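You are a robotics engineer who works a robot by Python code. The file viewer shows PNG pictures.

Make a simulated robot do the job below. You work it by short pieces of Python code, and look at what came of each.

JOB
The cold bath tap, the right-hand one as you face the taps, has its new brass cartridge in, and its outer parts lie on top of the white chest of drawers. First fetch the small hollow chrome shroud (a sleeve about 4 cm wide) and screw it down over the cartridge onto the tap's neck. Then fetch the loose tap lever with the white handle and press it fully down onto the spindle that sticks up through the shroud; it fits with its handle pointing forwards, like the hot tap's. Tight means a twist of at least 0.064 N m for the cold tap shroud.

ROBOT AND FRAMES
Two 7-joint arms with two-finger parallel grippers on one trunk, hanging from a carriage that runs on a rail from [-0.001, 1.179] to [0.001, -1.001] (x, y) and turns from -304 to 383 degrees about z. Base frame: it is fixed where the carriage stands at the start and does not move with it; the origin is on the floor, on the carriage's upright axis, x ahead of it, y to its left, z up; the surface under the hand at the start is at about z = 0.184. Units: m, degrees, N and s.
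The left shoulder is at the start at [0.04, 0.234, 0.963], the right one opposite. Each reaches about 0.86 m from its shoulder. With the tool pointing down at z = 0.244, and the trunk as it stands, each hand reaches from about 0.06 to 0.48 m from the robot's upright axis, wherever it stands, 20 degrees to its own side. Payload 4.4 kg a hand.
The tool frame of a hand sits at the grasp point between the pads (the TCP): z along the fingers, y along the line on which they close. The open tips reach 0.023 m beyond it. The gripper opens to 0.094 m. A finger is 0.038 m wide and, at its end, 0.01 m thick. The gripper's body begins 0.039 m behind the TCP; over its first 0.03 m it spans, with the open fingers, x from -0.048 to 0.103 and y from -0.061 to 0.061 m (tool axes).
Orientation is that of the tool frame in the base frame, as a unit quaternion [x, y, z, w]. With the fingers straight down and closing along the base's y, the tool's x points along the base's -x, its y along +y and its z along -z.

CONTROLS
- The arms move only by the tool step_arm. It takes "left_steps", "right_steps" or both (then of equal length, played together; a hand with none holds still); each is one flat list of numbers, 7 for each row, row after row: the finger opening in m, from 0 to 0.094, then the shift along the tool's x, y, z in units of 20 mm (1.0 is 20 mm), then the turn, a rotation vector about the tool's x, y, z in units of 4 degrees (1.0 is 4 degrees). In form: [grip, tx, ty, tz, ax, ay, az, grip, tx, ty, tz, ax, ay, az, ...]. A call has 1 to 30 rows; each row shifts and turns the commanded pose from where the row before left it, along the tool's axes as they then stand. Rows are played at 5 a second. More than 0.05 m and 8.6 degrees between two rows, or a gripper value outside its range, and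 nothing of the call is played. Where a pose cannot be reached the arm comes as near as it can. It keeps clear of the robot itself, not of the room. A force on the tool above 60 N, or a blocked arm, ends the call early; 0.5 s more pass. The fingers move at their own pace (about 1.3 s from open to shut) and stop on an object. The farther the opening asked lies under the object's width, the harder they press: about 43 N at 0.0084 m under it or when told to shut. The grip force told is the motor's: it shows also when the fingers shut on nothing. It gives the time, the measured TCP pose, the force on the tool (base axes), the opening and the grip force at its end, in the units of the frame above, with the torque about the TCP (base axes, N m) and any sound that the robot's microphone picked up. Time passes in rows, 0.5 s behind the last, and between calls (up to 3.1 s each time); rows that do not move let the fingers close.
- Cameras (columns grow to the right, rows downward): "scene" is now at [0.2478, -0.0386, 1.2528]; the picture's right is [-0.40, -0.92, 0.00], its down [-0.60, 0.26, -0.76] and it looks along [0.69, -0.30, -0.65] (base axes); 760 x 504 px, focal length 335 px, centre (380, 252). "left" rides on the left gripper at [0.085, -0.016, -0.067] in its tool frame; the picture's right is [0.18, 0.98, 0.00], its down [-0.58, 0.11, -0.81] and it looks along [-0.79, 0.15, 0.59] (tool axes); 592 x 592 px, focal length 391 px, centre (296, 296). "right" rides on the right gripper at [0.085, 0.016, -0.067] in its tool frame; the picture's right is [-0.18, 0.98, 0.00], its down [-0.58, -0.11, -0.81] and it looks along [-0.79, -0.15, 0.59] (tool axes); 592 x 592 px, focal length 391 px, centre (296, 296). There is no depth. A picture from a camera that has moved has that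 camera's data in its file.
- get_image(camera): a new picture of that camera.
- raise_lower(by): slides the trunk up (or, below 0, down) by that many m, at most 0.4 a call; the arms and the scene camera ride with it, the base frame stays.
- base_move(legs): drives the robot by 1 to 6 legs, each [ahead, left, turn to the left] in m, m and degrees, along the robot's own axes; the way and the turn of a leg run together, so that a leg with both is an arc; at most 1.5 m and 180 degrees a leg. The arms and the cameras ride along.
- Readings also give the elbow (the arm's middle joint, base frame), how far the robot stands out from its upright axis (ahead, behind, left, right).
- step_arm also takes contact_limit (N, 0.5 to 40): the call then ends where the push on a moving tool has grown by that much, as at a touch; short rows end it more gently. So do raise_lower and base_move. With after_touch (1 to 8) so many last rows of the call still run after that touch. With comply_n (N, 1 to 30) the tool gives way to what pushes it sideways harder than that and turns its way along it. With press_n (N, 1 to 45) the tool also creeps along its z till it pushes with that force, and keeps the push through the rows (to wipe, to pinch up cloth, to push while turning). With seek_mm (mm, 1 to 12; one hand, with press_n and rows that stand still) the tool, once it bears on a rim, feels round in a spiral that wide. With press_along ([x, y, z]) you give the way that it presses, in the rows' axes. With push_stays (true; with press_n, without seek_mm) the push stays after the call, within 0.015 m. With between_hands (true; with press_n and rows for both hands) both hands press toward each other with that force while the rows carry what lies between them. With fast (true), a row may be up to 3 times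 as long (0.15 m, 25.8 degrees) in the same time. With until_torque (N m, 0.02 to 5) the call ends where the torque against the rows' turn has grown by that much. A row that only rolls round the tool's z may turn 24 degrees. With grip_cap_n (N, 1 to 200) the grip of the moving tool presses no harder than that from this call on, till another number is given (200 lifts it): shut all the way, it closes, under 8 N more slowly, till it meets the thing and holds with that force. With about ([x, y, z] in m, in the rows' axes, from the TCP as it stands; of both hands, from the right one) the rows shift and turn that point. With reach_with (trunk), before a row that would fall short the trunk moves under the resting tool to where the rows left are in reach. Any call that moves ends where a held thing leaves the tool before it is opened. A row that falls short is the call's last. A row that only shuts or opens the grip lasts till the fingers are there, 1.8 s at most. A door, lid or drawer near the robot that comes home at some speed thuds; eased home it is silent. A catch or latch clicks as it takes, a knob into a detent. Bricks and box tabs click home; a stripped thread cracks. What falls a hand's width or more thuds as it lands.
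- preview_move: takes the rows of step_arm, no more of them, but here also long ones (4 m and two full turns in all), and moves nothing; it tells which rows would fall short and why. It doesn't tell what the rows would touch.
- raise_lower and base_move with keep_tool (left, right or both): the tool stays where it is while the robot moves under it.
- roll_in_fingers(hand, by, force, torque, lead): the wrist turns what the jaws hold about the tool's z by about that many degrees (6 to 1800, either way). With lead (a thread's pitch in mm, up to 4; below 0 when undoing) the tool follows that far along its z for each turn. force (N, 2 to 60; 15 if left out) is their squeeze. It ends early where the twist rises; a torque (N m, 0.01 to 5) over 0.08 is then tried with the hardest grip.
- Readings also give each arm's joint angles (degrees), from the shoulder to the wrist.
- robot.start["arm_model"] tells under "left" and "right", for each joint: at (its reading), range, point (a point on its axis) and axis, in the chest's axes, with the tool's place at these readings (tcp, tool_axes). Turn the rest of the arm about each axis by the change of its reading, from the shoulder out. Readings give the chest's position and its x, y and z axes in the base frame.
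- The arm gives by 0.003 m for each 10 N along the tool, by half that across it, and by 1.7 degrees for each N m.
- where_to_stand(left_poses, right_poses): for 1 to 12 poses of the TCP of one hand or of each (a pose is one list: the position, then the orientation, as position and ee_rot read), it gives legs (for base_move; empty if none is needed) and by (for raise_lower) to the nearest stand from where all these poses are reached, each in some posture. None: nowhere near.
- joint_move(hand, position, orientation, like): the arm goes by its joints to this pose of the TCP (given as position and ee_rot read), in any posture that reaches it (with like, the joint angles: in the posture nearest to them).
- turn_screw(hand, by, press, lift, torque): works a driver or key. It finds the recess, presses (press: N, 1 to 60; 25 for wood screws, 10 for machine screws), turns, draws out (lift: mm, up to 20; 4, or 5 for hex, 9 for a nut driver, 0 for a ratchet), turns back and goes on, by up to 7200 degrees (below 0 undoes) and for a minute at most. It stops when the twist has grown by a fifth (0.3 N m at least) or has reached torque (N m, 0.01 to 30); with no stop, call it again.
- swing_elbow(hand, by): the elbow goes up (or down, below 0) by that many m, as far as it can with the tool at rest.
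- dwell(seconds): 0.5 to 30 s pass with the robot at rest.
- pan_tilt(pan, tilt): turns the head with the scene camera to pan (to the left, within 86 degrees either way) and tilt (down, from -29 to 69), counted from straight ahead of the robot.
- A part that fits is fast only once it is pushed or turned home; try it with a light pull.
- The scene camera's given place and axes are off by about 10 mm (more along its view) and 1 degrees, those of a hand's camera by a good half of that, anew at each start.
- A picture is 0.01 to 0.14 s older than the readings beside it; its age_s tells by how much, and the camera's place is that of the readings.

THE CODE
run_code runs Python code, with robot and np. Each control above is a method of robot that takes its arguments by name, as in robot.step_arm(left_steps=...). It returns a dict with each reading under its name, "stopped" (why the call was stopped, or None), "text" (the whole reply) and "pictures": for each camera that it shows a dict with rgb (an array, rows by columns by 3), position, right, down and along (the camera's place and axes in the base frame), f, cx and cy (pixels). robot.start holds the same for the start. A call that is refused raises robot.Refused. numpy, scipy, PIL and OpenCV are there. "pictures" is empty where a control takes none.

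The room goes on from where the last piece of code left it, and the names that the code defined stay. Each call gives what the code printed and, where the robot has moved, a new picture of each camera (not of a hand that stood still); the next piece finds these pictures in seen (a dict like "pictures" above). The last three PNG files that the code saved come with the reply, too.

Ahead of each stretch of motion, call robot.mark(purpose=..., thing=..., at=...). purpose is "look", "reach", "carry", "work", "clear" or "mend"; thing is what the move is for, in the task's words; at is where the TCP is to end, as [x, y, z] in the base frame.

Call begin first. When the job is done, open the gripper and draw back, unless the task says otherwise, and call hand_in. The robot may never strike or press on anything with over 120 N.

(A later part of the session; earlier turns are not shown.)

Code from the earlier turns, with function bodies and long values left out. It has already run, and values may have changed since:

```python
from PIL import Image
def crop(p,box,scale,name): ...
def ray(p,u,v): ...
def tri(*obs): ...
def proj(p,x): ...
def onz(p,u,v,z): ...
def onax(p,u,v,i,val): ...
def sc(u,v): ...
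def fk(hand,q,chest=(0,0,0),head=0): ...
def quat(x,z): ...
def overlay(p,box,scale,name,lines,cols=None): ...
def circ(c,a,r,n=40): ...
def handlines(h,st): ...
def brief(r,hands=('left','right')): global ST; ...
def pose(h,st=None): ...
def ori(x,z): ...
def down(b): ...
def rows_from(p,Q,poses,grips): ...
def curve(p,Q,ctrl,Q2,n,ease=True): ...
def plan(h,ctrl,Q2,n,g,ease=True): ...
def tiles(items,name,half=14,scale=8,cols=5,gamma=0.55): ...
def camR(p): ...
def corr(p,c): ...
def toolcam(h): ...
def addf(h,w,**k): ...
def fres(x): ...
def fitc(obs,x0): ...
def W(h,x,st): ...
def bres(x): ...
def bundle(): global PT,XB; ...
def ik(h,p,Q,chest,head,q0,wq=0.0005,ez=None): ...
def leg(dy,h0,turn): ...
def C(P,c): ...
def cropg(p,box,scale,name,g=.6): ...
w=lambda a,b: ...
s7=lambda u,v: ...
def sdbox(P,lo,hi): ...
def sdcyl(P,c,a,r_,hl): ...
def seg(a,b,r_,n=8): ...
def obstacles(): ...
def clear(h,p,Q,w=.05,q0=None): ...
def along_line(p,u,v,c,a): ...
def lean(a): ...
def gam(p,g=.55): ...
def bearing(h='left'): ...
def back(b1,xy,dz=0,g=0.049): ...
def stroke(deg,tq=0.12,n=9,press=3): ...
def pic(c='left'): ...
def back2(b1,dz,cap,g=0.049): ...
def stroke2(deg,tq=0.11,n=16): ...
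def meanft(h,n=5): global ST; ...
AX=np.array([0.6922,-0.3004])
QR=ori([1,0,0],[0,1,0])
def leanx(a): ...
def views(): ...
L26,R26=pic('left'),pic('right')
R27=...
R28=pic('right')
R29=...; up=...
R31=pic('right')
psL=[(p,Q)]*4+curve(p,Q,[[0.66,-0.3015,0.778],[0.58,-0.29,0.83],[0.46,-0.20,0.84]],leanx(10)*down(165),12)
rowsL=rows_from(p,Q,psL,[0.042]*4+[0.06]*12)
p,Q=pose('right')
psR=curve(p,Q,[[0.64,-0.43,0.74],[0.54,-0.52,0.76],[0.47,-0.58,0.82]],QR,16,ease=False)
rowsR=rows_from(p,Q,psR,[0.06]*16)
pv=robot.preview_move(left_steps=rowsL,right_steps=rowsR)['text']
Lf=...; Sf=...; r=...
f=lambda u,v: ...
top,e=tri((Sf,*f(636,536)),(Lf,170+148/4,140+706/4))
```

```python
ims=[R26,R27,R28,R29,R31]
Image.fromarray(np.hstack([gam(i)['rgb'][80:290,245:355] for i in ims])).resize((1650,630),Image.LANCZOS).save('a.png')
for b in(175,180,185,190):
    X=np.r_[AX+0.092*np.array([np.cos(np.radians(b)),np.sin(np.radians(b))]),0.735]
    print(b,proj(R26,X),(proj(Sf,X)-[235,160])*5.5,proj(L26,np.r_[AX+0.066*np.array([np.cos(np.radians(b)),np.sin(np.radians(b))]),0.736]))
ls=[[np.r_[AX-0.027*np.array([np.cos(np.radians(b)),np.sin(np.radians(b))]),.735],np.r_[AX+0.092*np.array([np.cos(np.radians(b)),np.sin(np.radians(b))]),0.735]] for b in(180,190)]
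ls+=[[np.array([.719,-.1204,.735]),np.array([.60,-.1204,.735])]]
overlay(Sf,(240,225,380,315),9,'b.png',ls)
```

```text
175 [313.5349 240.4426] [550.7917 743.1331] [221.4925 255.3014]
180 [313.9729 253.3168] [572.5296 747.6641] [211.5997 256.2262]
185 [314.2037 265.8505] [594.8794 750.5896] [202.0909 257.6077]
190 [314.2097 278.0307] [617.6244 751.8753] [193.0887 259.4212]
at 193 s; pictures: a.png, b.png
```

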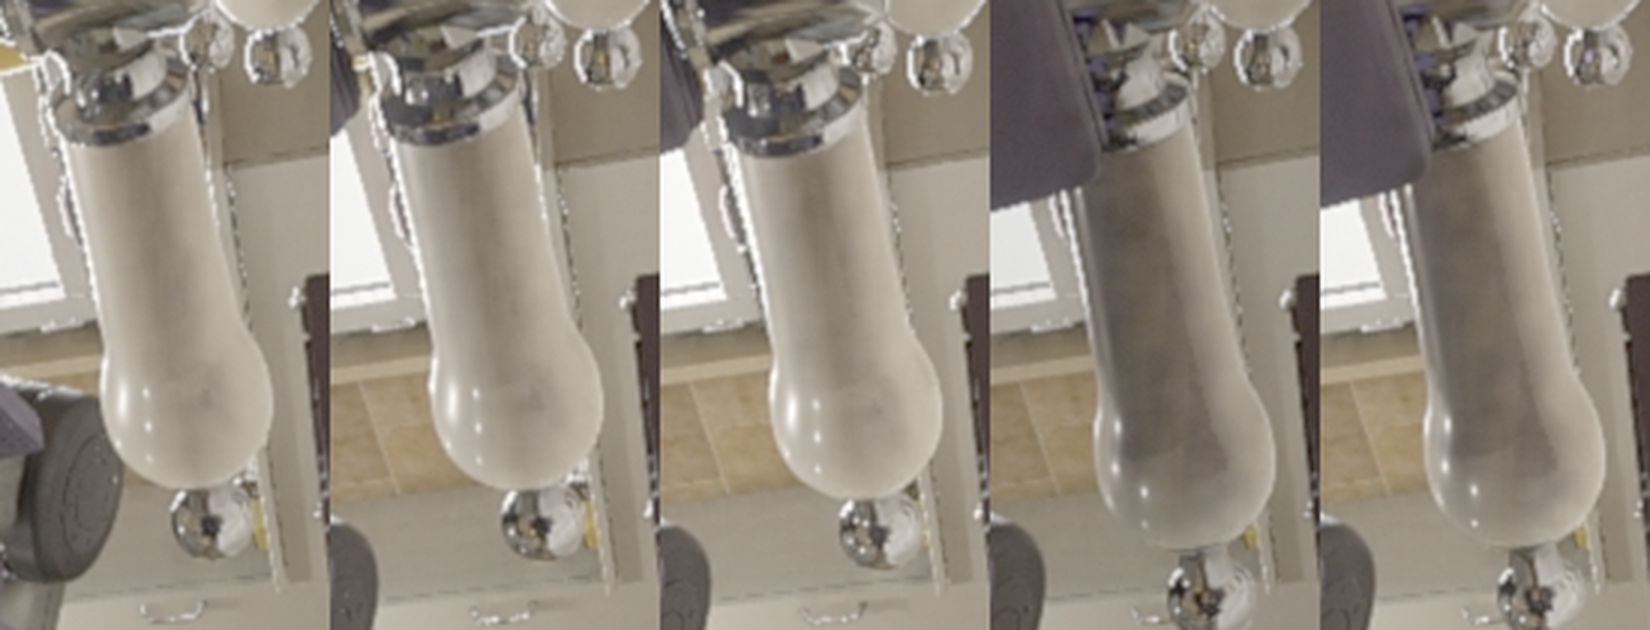

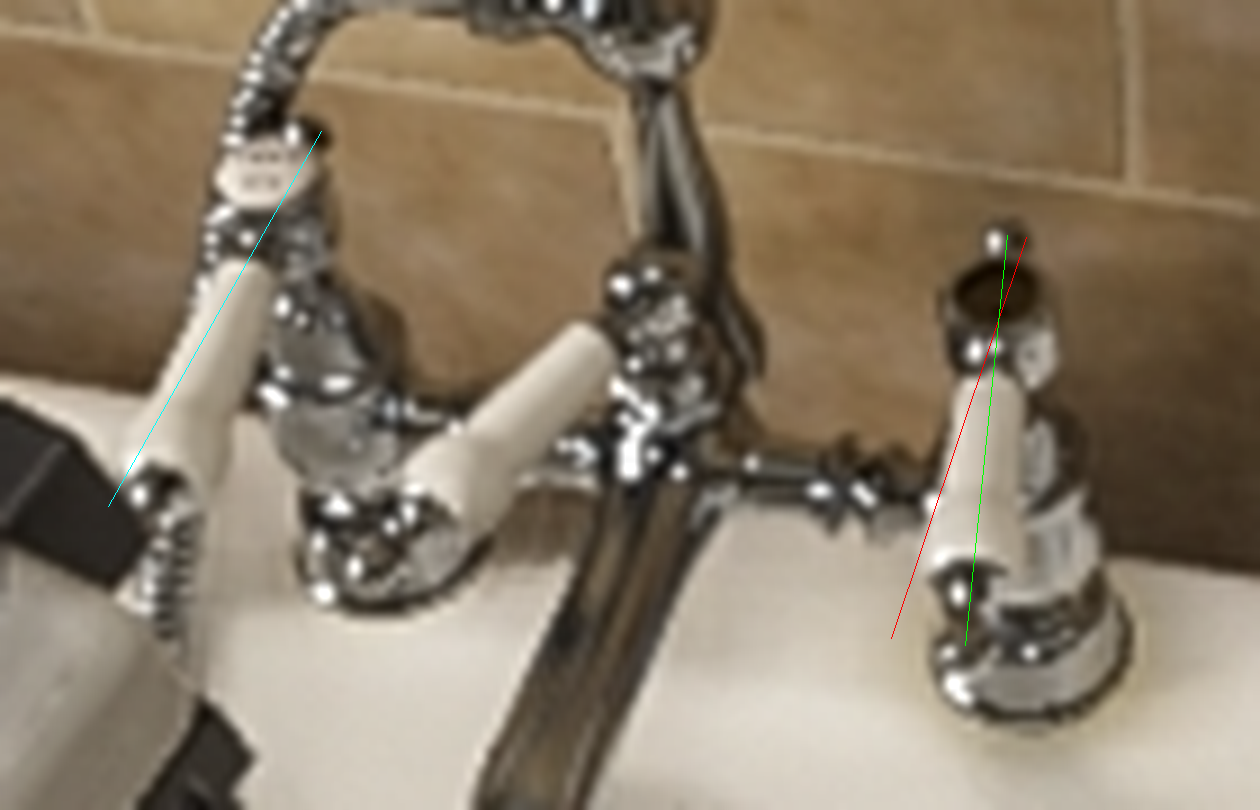

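```python
e=np.array([0.627,-0.309,0.749])
rows=plan('left',[[0.56,-0.30,0.84],[0.627,-0.309,0.82],e],down(182),12,0.04)
pv=robot.preview_move(left_steps=rows)['text'];print(pv)
if pv.startswith('every'):
    robot.mark(purpose='mend',thing='tap lever with the white handle',at=[0.627,-0.2925,0.749])
    r=robot.step_arm(left_steps=rows);brief(r,('left',))
    La=pic('left')
    if r['stopped'] is None and np.linalg.norm(r['left_force'])<3:
        r=robot.step_arm(left_steps=plan('left',[[0.627,-0.2925,0.749]],down(182),12,0.04,ease=False),contact_limit=2.5);brief(r,('left',))
    Lb,Sb=pic('left'),pic('scene')
    Image.fromarray(np.hstack([gam(i,.7)['rgb'][60:420,150:470] for i in (La,Lb)])).resize((1280,720),Image.LANCZOS).save('a.png')
```

```text
every row is in reach
stopped: None t 196.3 robot [0.0003, -0.458, -1.5] chest [0.0006, -0.4593, 0.9932]
left position=[0.6277, -0.3079, 0.7486] ee_rot=[-0.018, 1.0, -0.002, 0.001] force=[-0.4, 0.3, -0.6] wrist_torque=[-0.01, -0.04, 0.0] gripper_width=0.0401 grasp_force=0.0 joint angles=[71.6, 26.9, -71.6, 75.7, 71.8, -94.9, 48.7] elbow=[0.3846, -0.0922, 0.8907]
  * left joints allow a turn about the tool's z of [220.0, -130.0]
stopped: stopped in row 8 (left hand): the force on the tool changed by as much as was asked; the commanded pose now lies on the row's line, as far along as the tool got t 198.5 robot [0.0003, -0.458, -1.5] chest [0.0007, -0.4593, 0.9932]
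left position=[0.6271, -0.301, 0.7503] ee_rot=[-0.019, 1.0, -0.002, 0.001] force=[-0.7, -0.2, 0.4] wrist_torque=[0.0, 0.01, 0.02] gripper_width=0.0401 grasp_force=0.0 joint angles=[71.5, 27.6, -71.4, 75.9, 71.9, -95.0, 48.2] elbow=[0.3799, -0.0861, 0.8919]
  * left joints allow a turn about the tool's z of [220.0, -130.0]
at 198 s; pictures: scene, left, a.png
```

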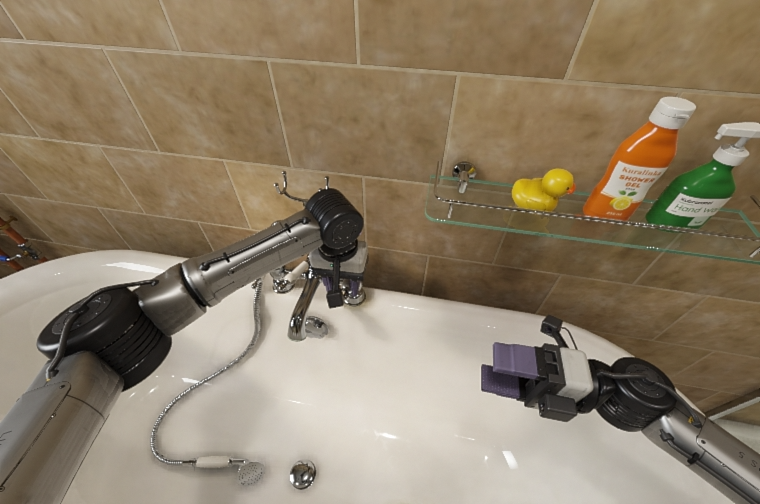

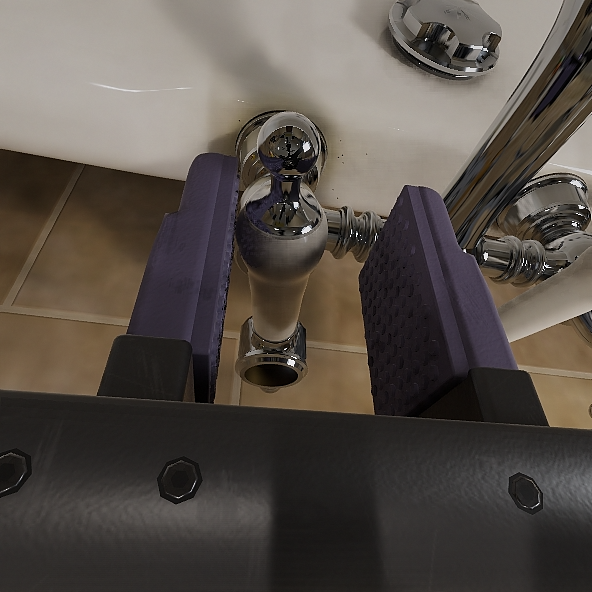

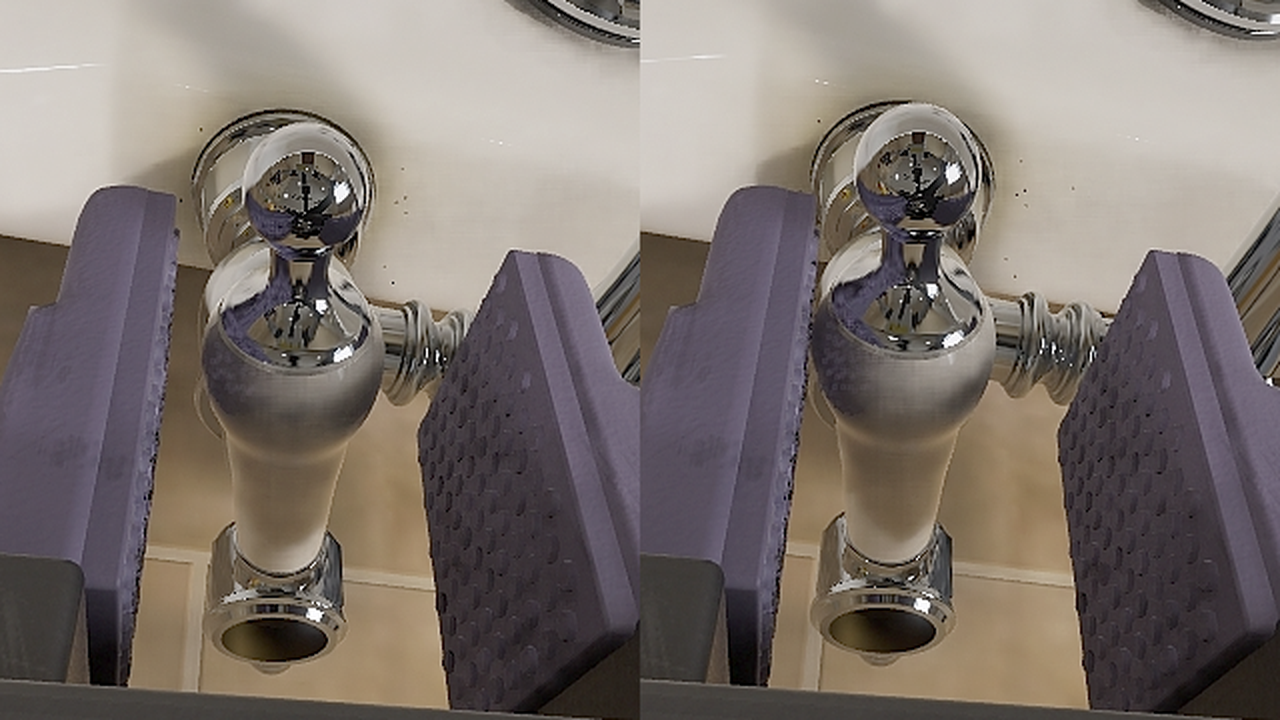

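```python
def hb(p,fin,top):
    v=onz(p,*fin,.7355)-onz(p,*top,.7463);return round(float(np.degrees(np.arctan2(v[1],v[0]))%360),1),np.linalg.norm(v[:2])
print(hb(La,(150+306/2,60+186/2),(150+276/2,60+637/2)),hb(Lb,(150+(918-640)/2,60+166/2),(150+(882-640)/2,60+629/2)))
robot.mark(purpose='mend',thing='tap lever with the white handle',at=[0.627,-0.298,0.750])
r=robot.step_arm(left_steps=[0.04,0,0.025,0,0,0,0]*5+[0.04,0,0,0,0,0,0]*3,contact_limit=4);brief(r,('left',))
Lc2=pic('left')
Image.fromarray(np.hstack([gam(i,.7)['rgb'][60:420,150:470] for i in (Lb,Lc2)])).resize((1280,720),Image.LANCZOS).save('a.png')
```

```text
(189.8, np.float64(0.08915532999147247)) (187.6, np.float64(0.0880442687035186))
stopped: None t 200.2 robot [0.0003, -0.458, -1.5] chest [0.0015, -0.4597, 0.9923]
left position=[0.6269, -0.2988, 0.7496] ee_rot=[-0.016, 1.0, -0.005, 0.001] force=[0.1, -2.1, 0.8] wrist_torque=[-0.04, -0.04, -0.01] gripper_width=0.0401 grasp_force=1.1 joint angles=[71.4, 28.0, -71.3, 76.2, 71.9, -94.9, 48.1] elbow=[0.3786, -0.0847, 0.8919]
  * left joints allow a turn about the tool's z of [220.0, -130.0]
at 200 s; pictures: scene, a.png
```

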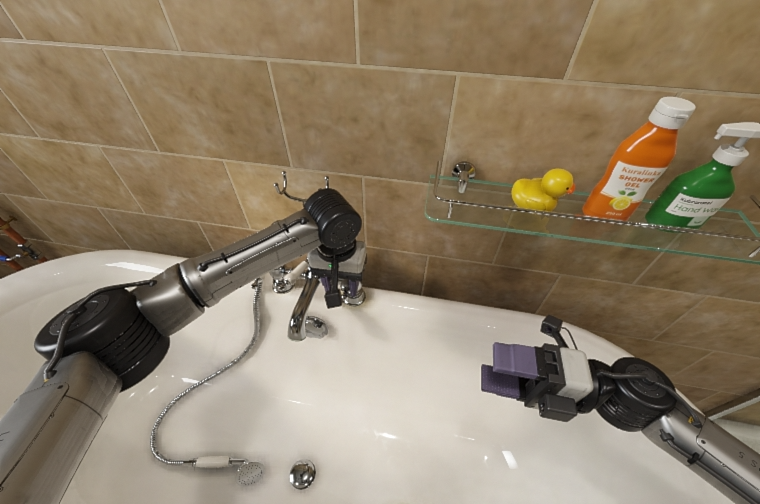

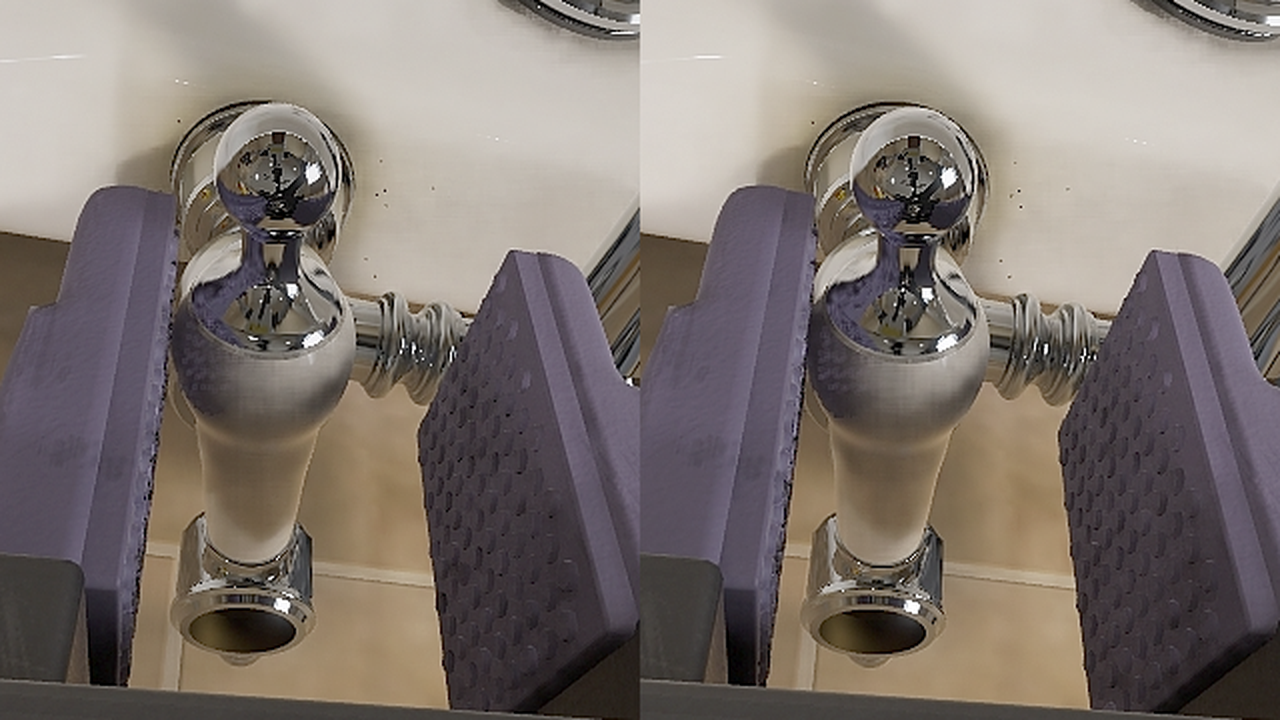

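```python
robot.mark(purpose='mend',thing='tap lever with the white handle',at=[0.627,-0.291,0.750])
r=robot.step_arm(left_steps=[0.04,0,0.04,0,0,0,0]*10+[0.04,0,0,0,0,0,0]*3,contact_limit=2.5);brief(r,('left',))
Ld=pic('left')
Image.fromarray(np.hstack([gam(i,.7)['rgb'][60:420,150:470] for i in (Lc2,Ld)])).resize((1280,720),Image.LANCZOS).save('a.png')
```

```text
stopped: None t 203.0 robot [0.0003, -0.458, -1.5] chest [0.0013, -0.4597, 0.9923]
left position=[0.627, -0.2923, 0.7496] ee_rot=[-0.016, 1.0, -0.005, 0.0] force=[-0.8, -1.4, 0.0] wrist_torque=[-0.08, 0.01, -0.02] gripper_width=0.0401 grasp_force=1.2 joint angles=[71.3, 28.7, -71.1, 76.4, 72.0, -94.9, 47.5] elbow=[0.3764, -0.0836, 0.8932]
  * left joints allow a turn about the tool's z of [220.0, -130.0]
at 203 s; pictures: scene, left, a.png
```

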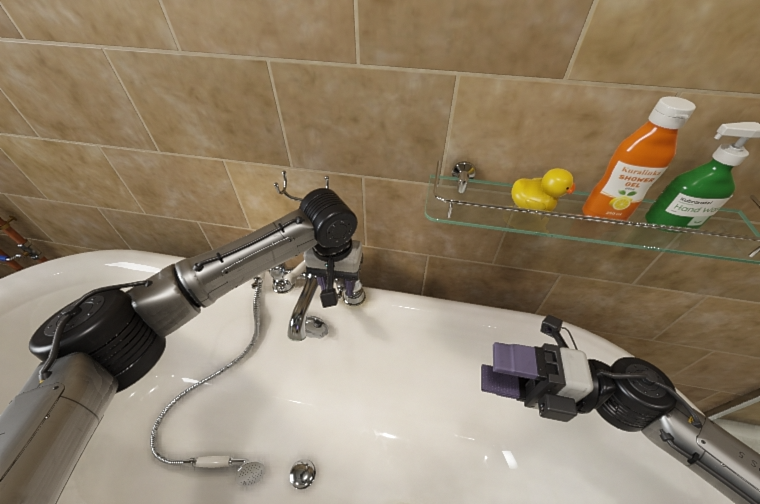

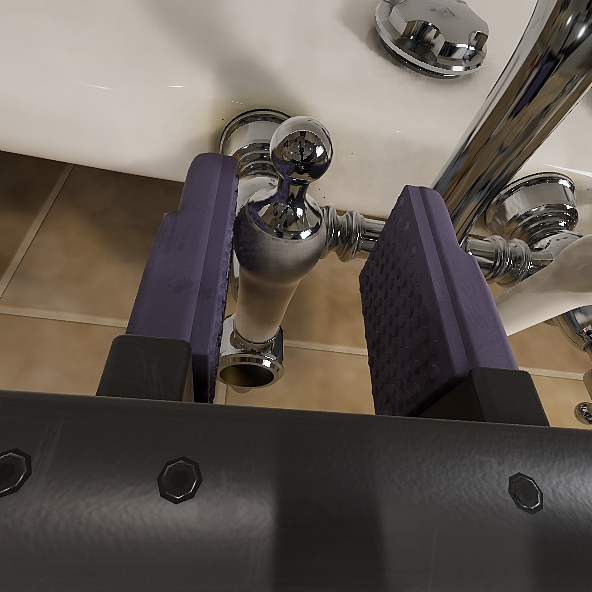

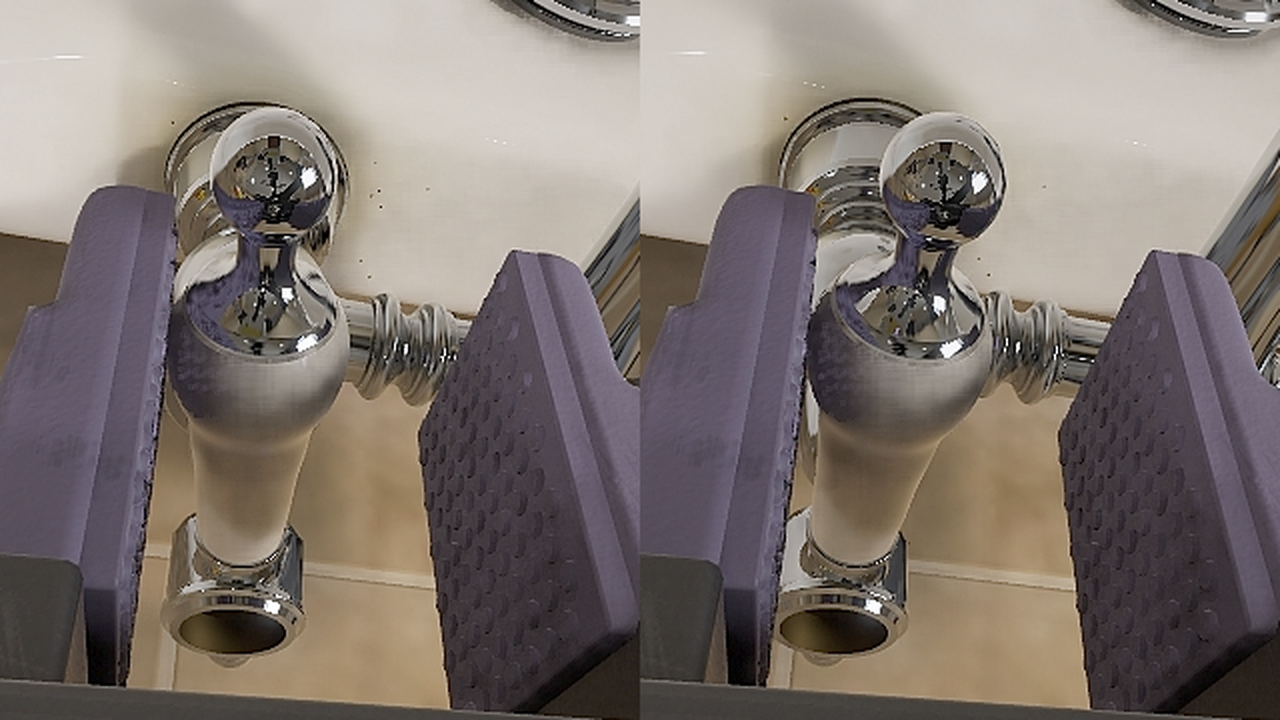

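```python
print(hb(Ld,(301.5,149),(246.5,374.5)))
p,Q=pose('left')
rows=plan('left',[p+[0,-0.008,0.02],p+[0,-0.008,0.09],[0.56,-0.28,0.84],[0.46,-0.24,0.84]],leanx(10)*down(172),12,0.07)
pv=robot.preview_move(left_steps=rows)['text'];print(pv)
if pv.startswith('every'):
    robot.mark(purpose='clear',thing='tap lever with the white handle',at=[0.46,-0.24,0.84])
    r=robot.step_arm(left_steps=rows);brief(r)
    Sg,Lg=pic('scene'),pic('left')
    overlay(Sg,(240,225,380,350),7,'b.png',ls[:1])
    overlay(Lg,(170,150,400,360),4.5,'a.png',[ls[0],circ(np.r_[AX,.7463],[0,0,1],.0135)])
```

```text
(180.0, np.float64(0.08826237521203459))
every row is in reach
stopped: None t 205.9 robot [0.0003, -0.458, -1.5] chest [0.0015, -0.4593, 0.9918]
left position=[0.4588, -0.2399, 0.84] ee_rot=[0.067, 0.994, 0.009, 0.084] force=[-0.7, -0.9, -0.2] wrist_torque=[0.02, 0.0, 0.03] gripper_width=0.0702 grasp_force=0.0 joint angles=[71.0, 52.0, -65.2, 124.1, 76.2, -101.2, 60.6] elbow=[0.2955, 0.0438, 0.9222]
right position=[0.4708, -0.5798, 0.8191] ee_rot=[-0.706, -0.001, -0.001, 0.708] force=[0.9, 1.0, -0.1] wrist_torque=[0.0, -0.02, 0.01] gripper_width=0.0599 grasp_force=0.0 joint angles=[54.8, 51.7, -71.8, 106.5, -18.2, 39.4, -6.4] elbow=[0.2442, -0.9758, 0.8504]
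  * left joints allow a turn about the tool's z of [230.0, -110.0]
at 206 s; pictures: scene, left, b.png, a.png
```

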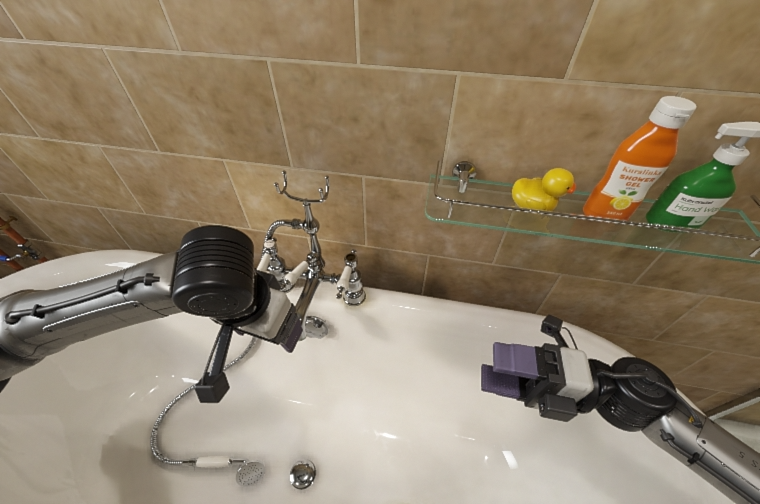

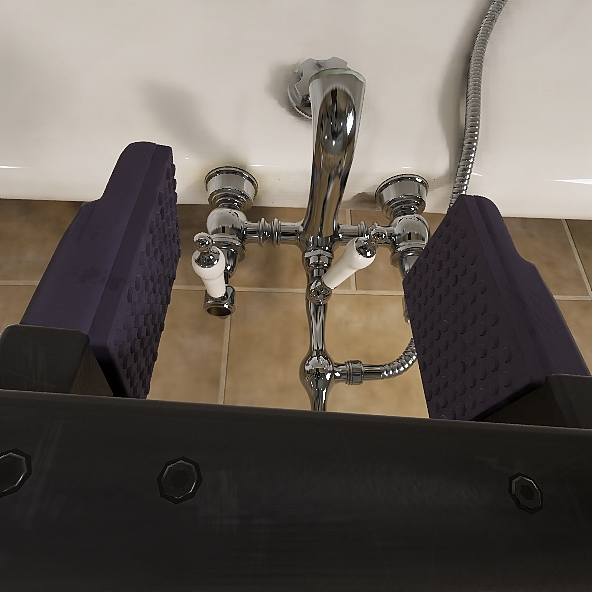

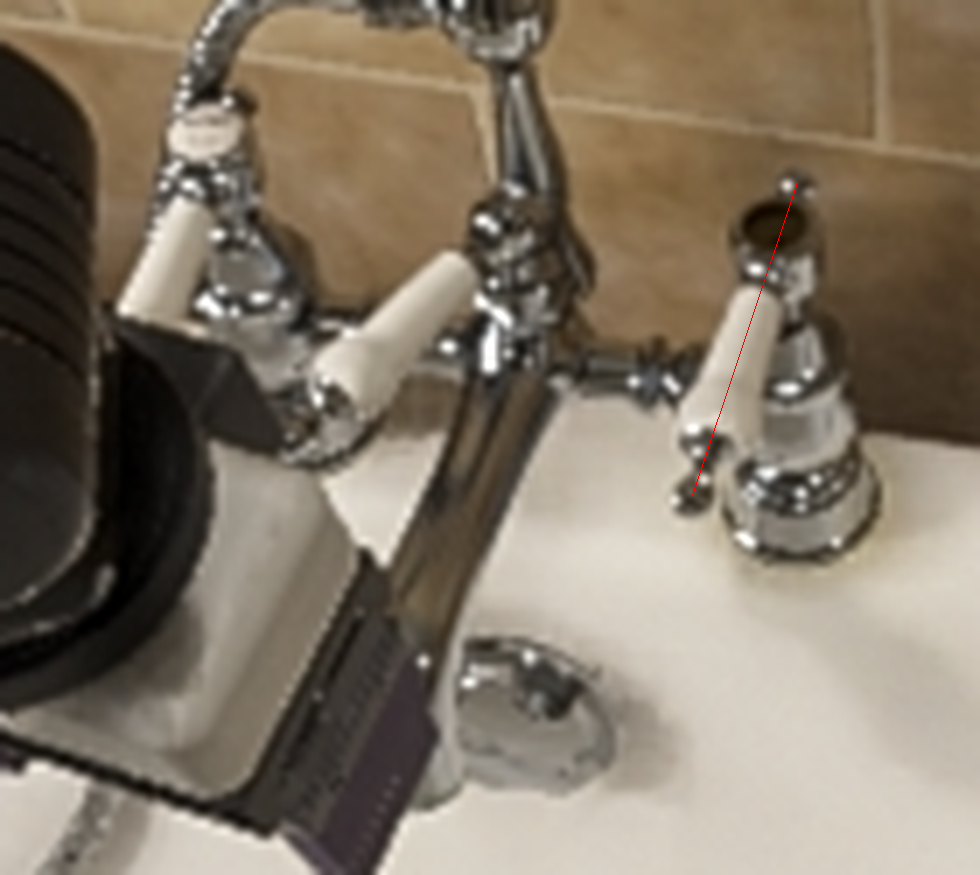

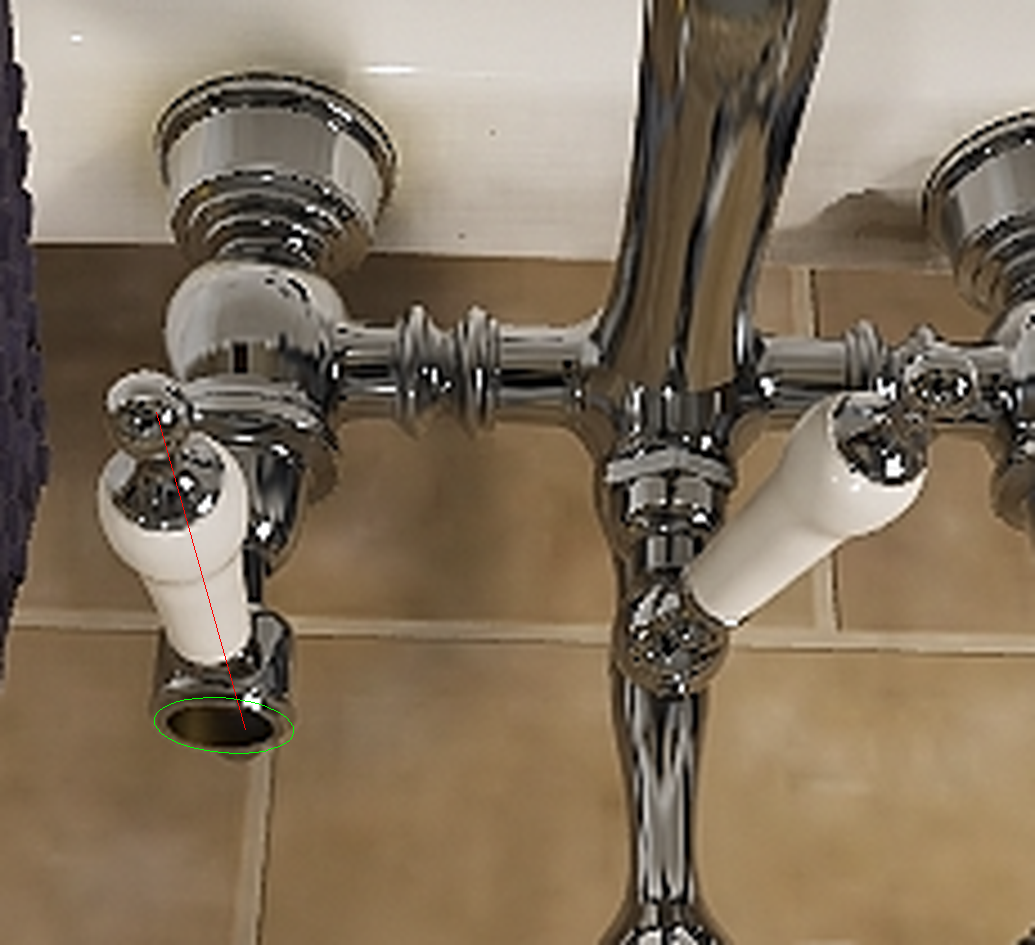

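Request:
hand_in()

```text
Handed in.
```

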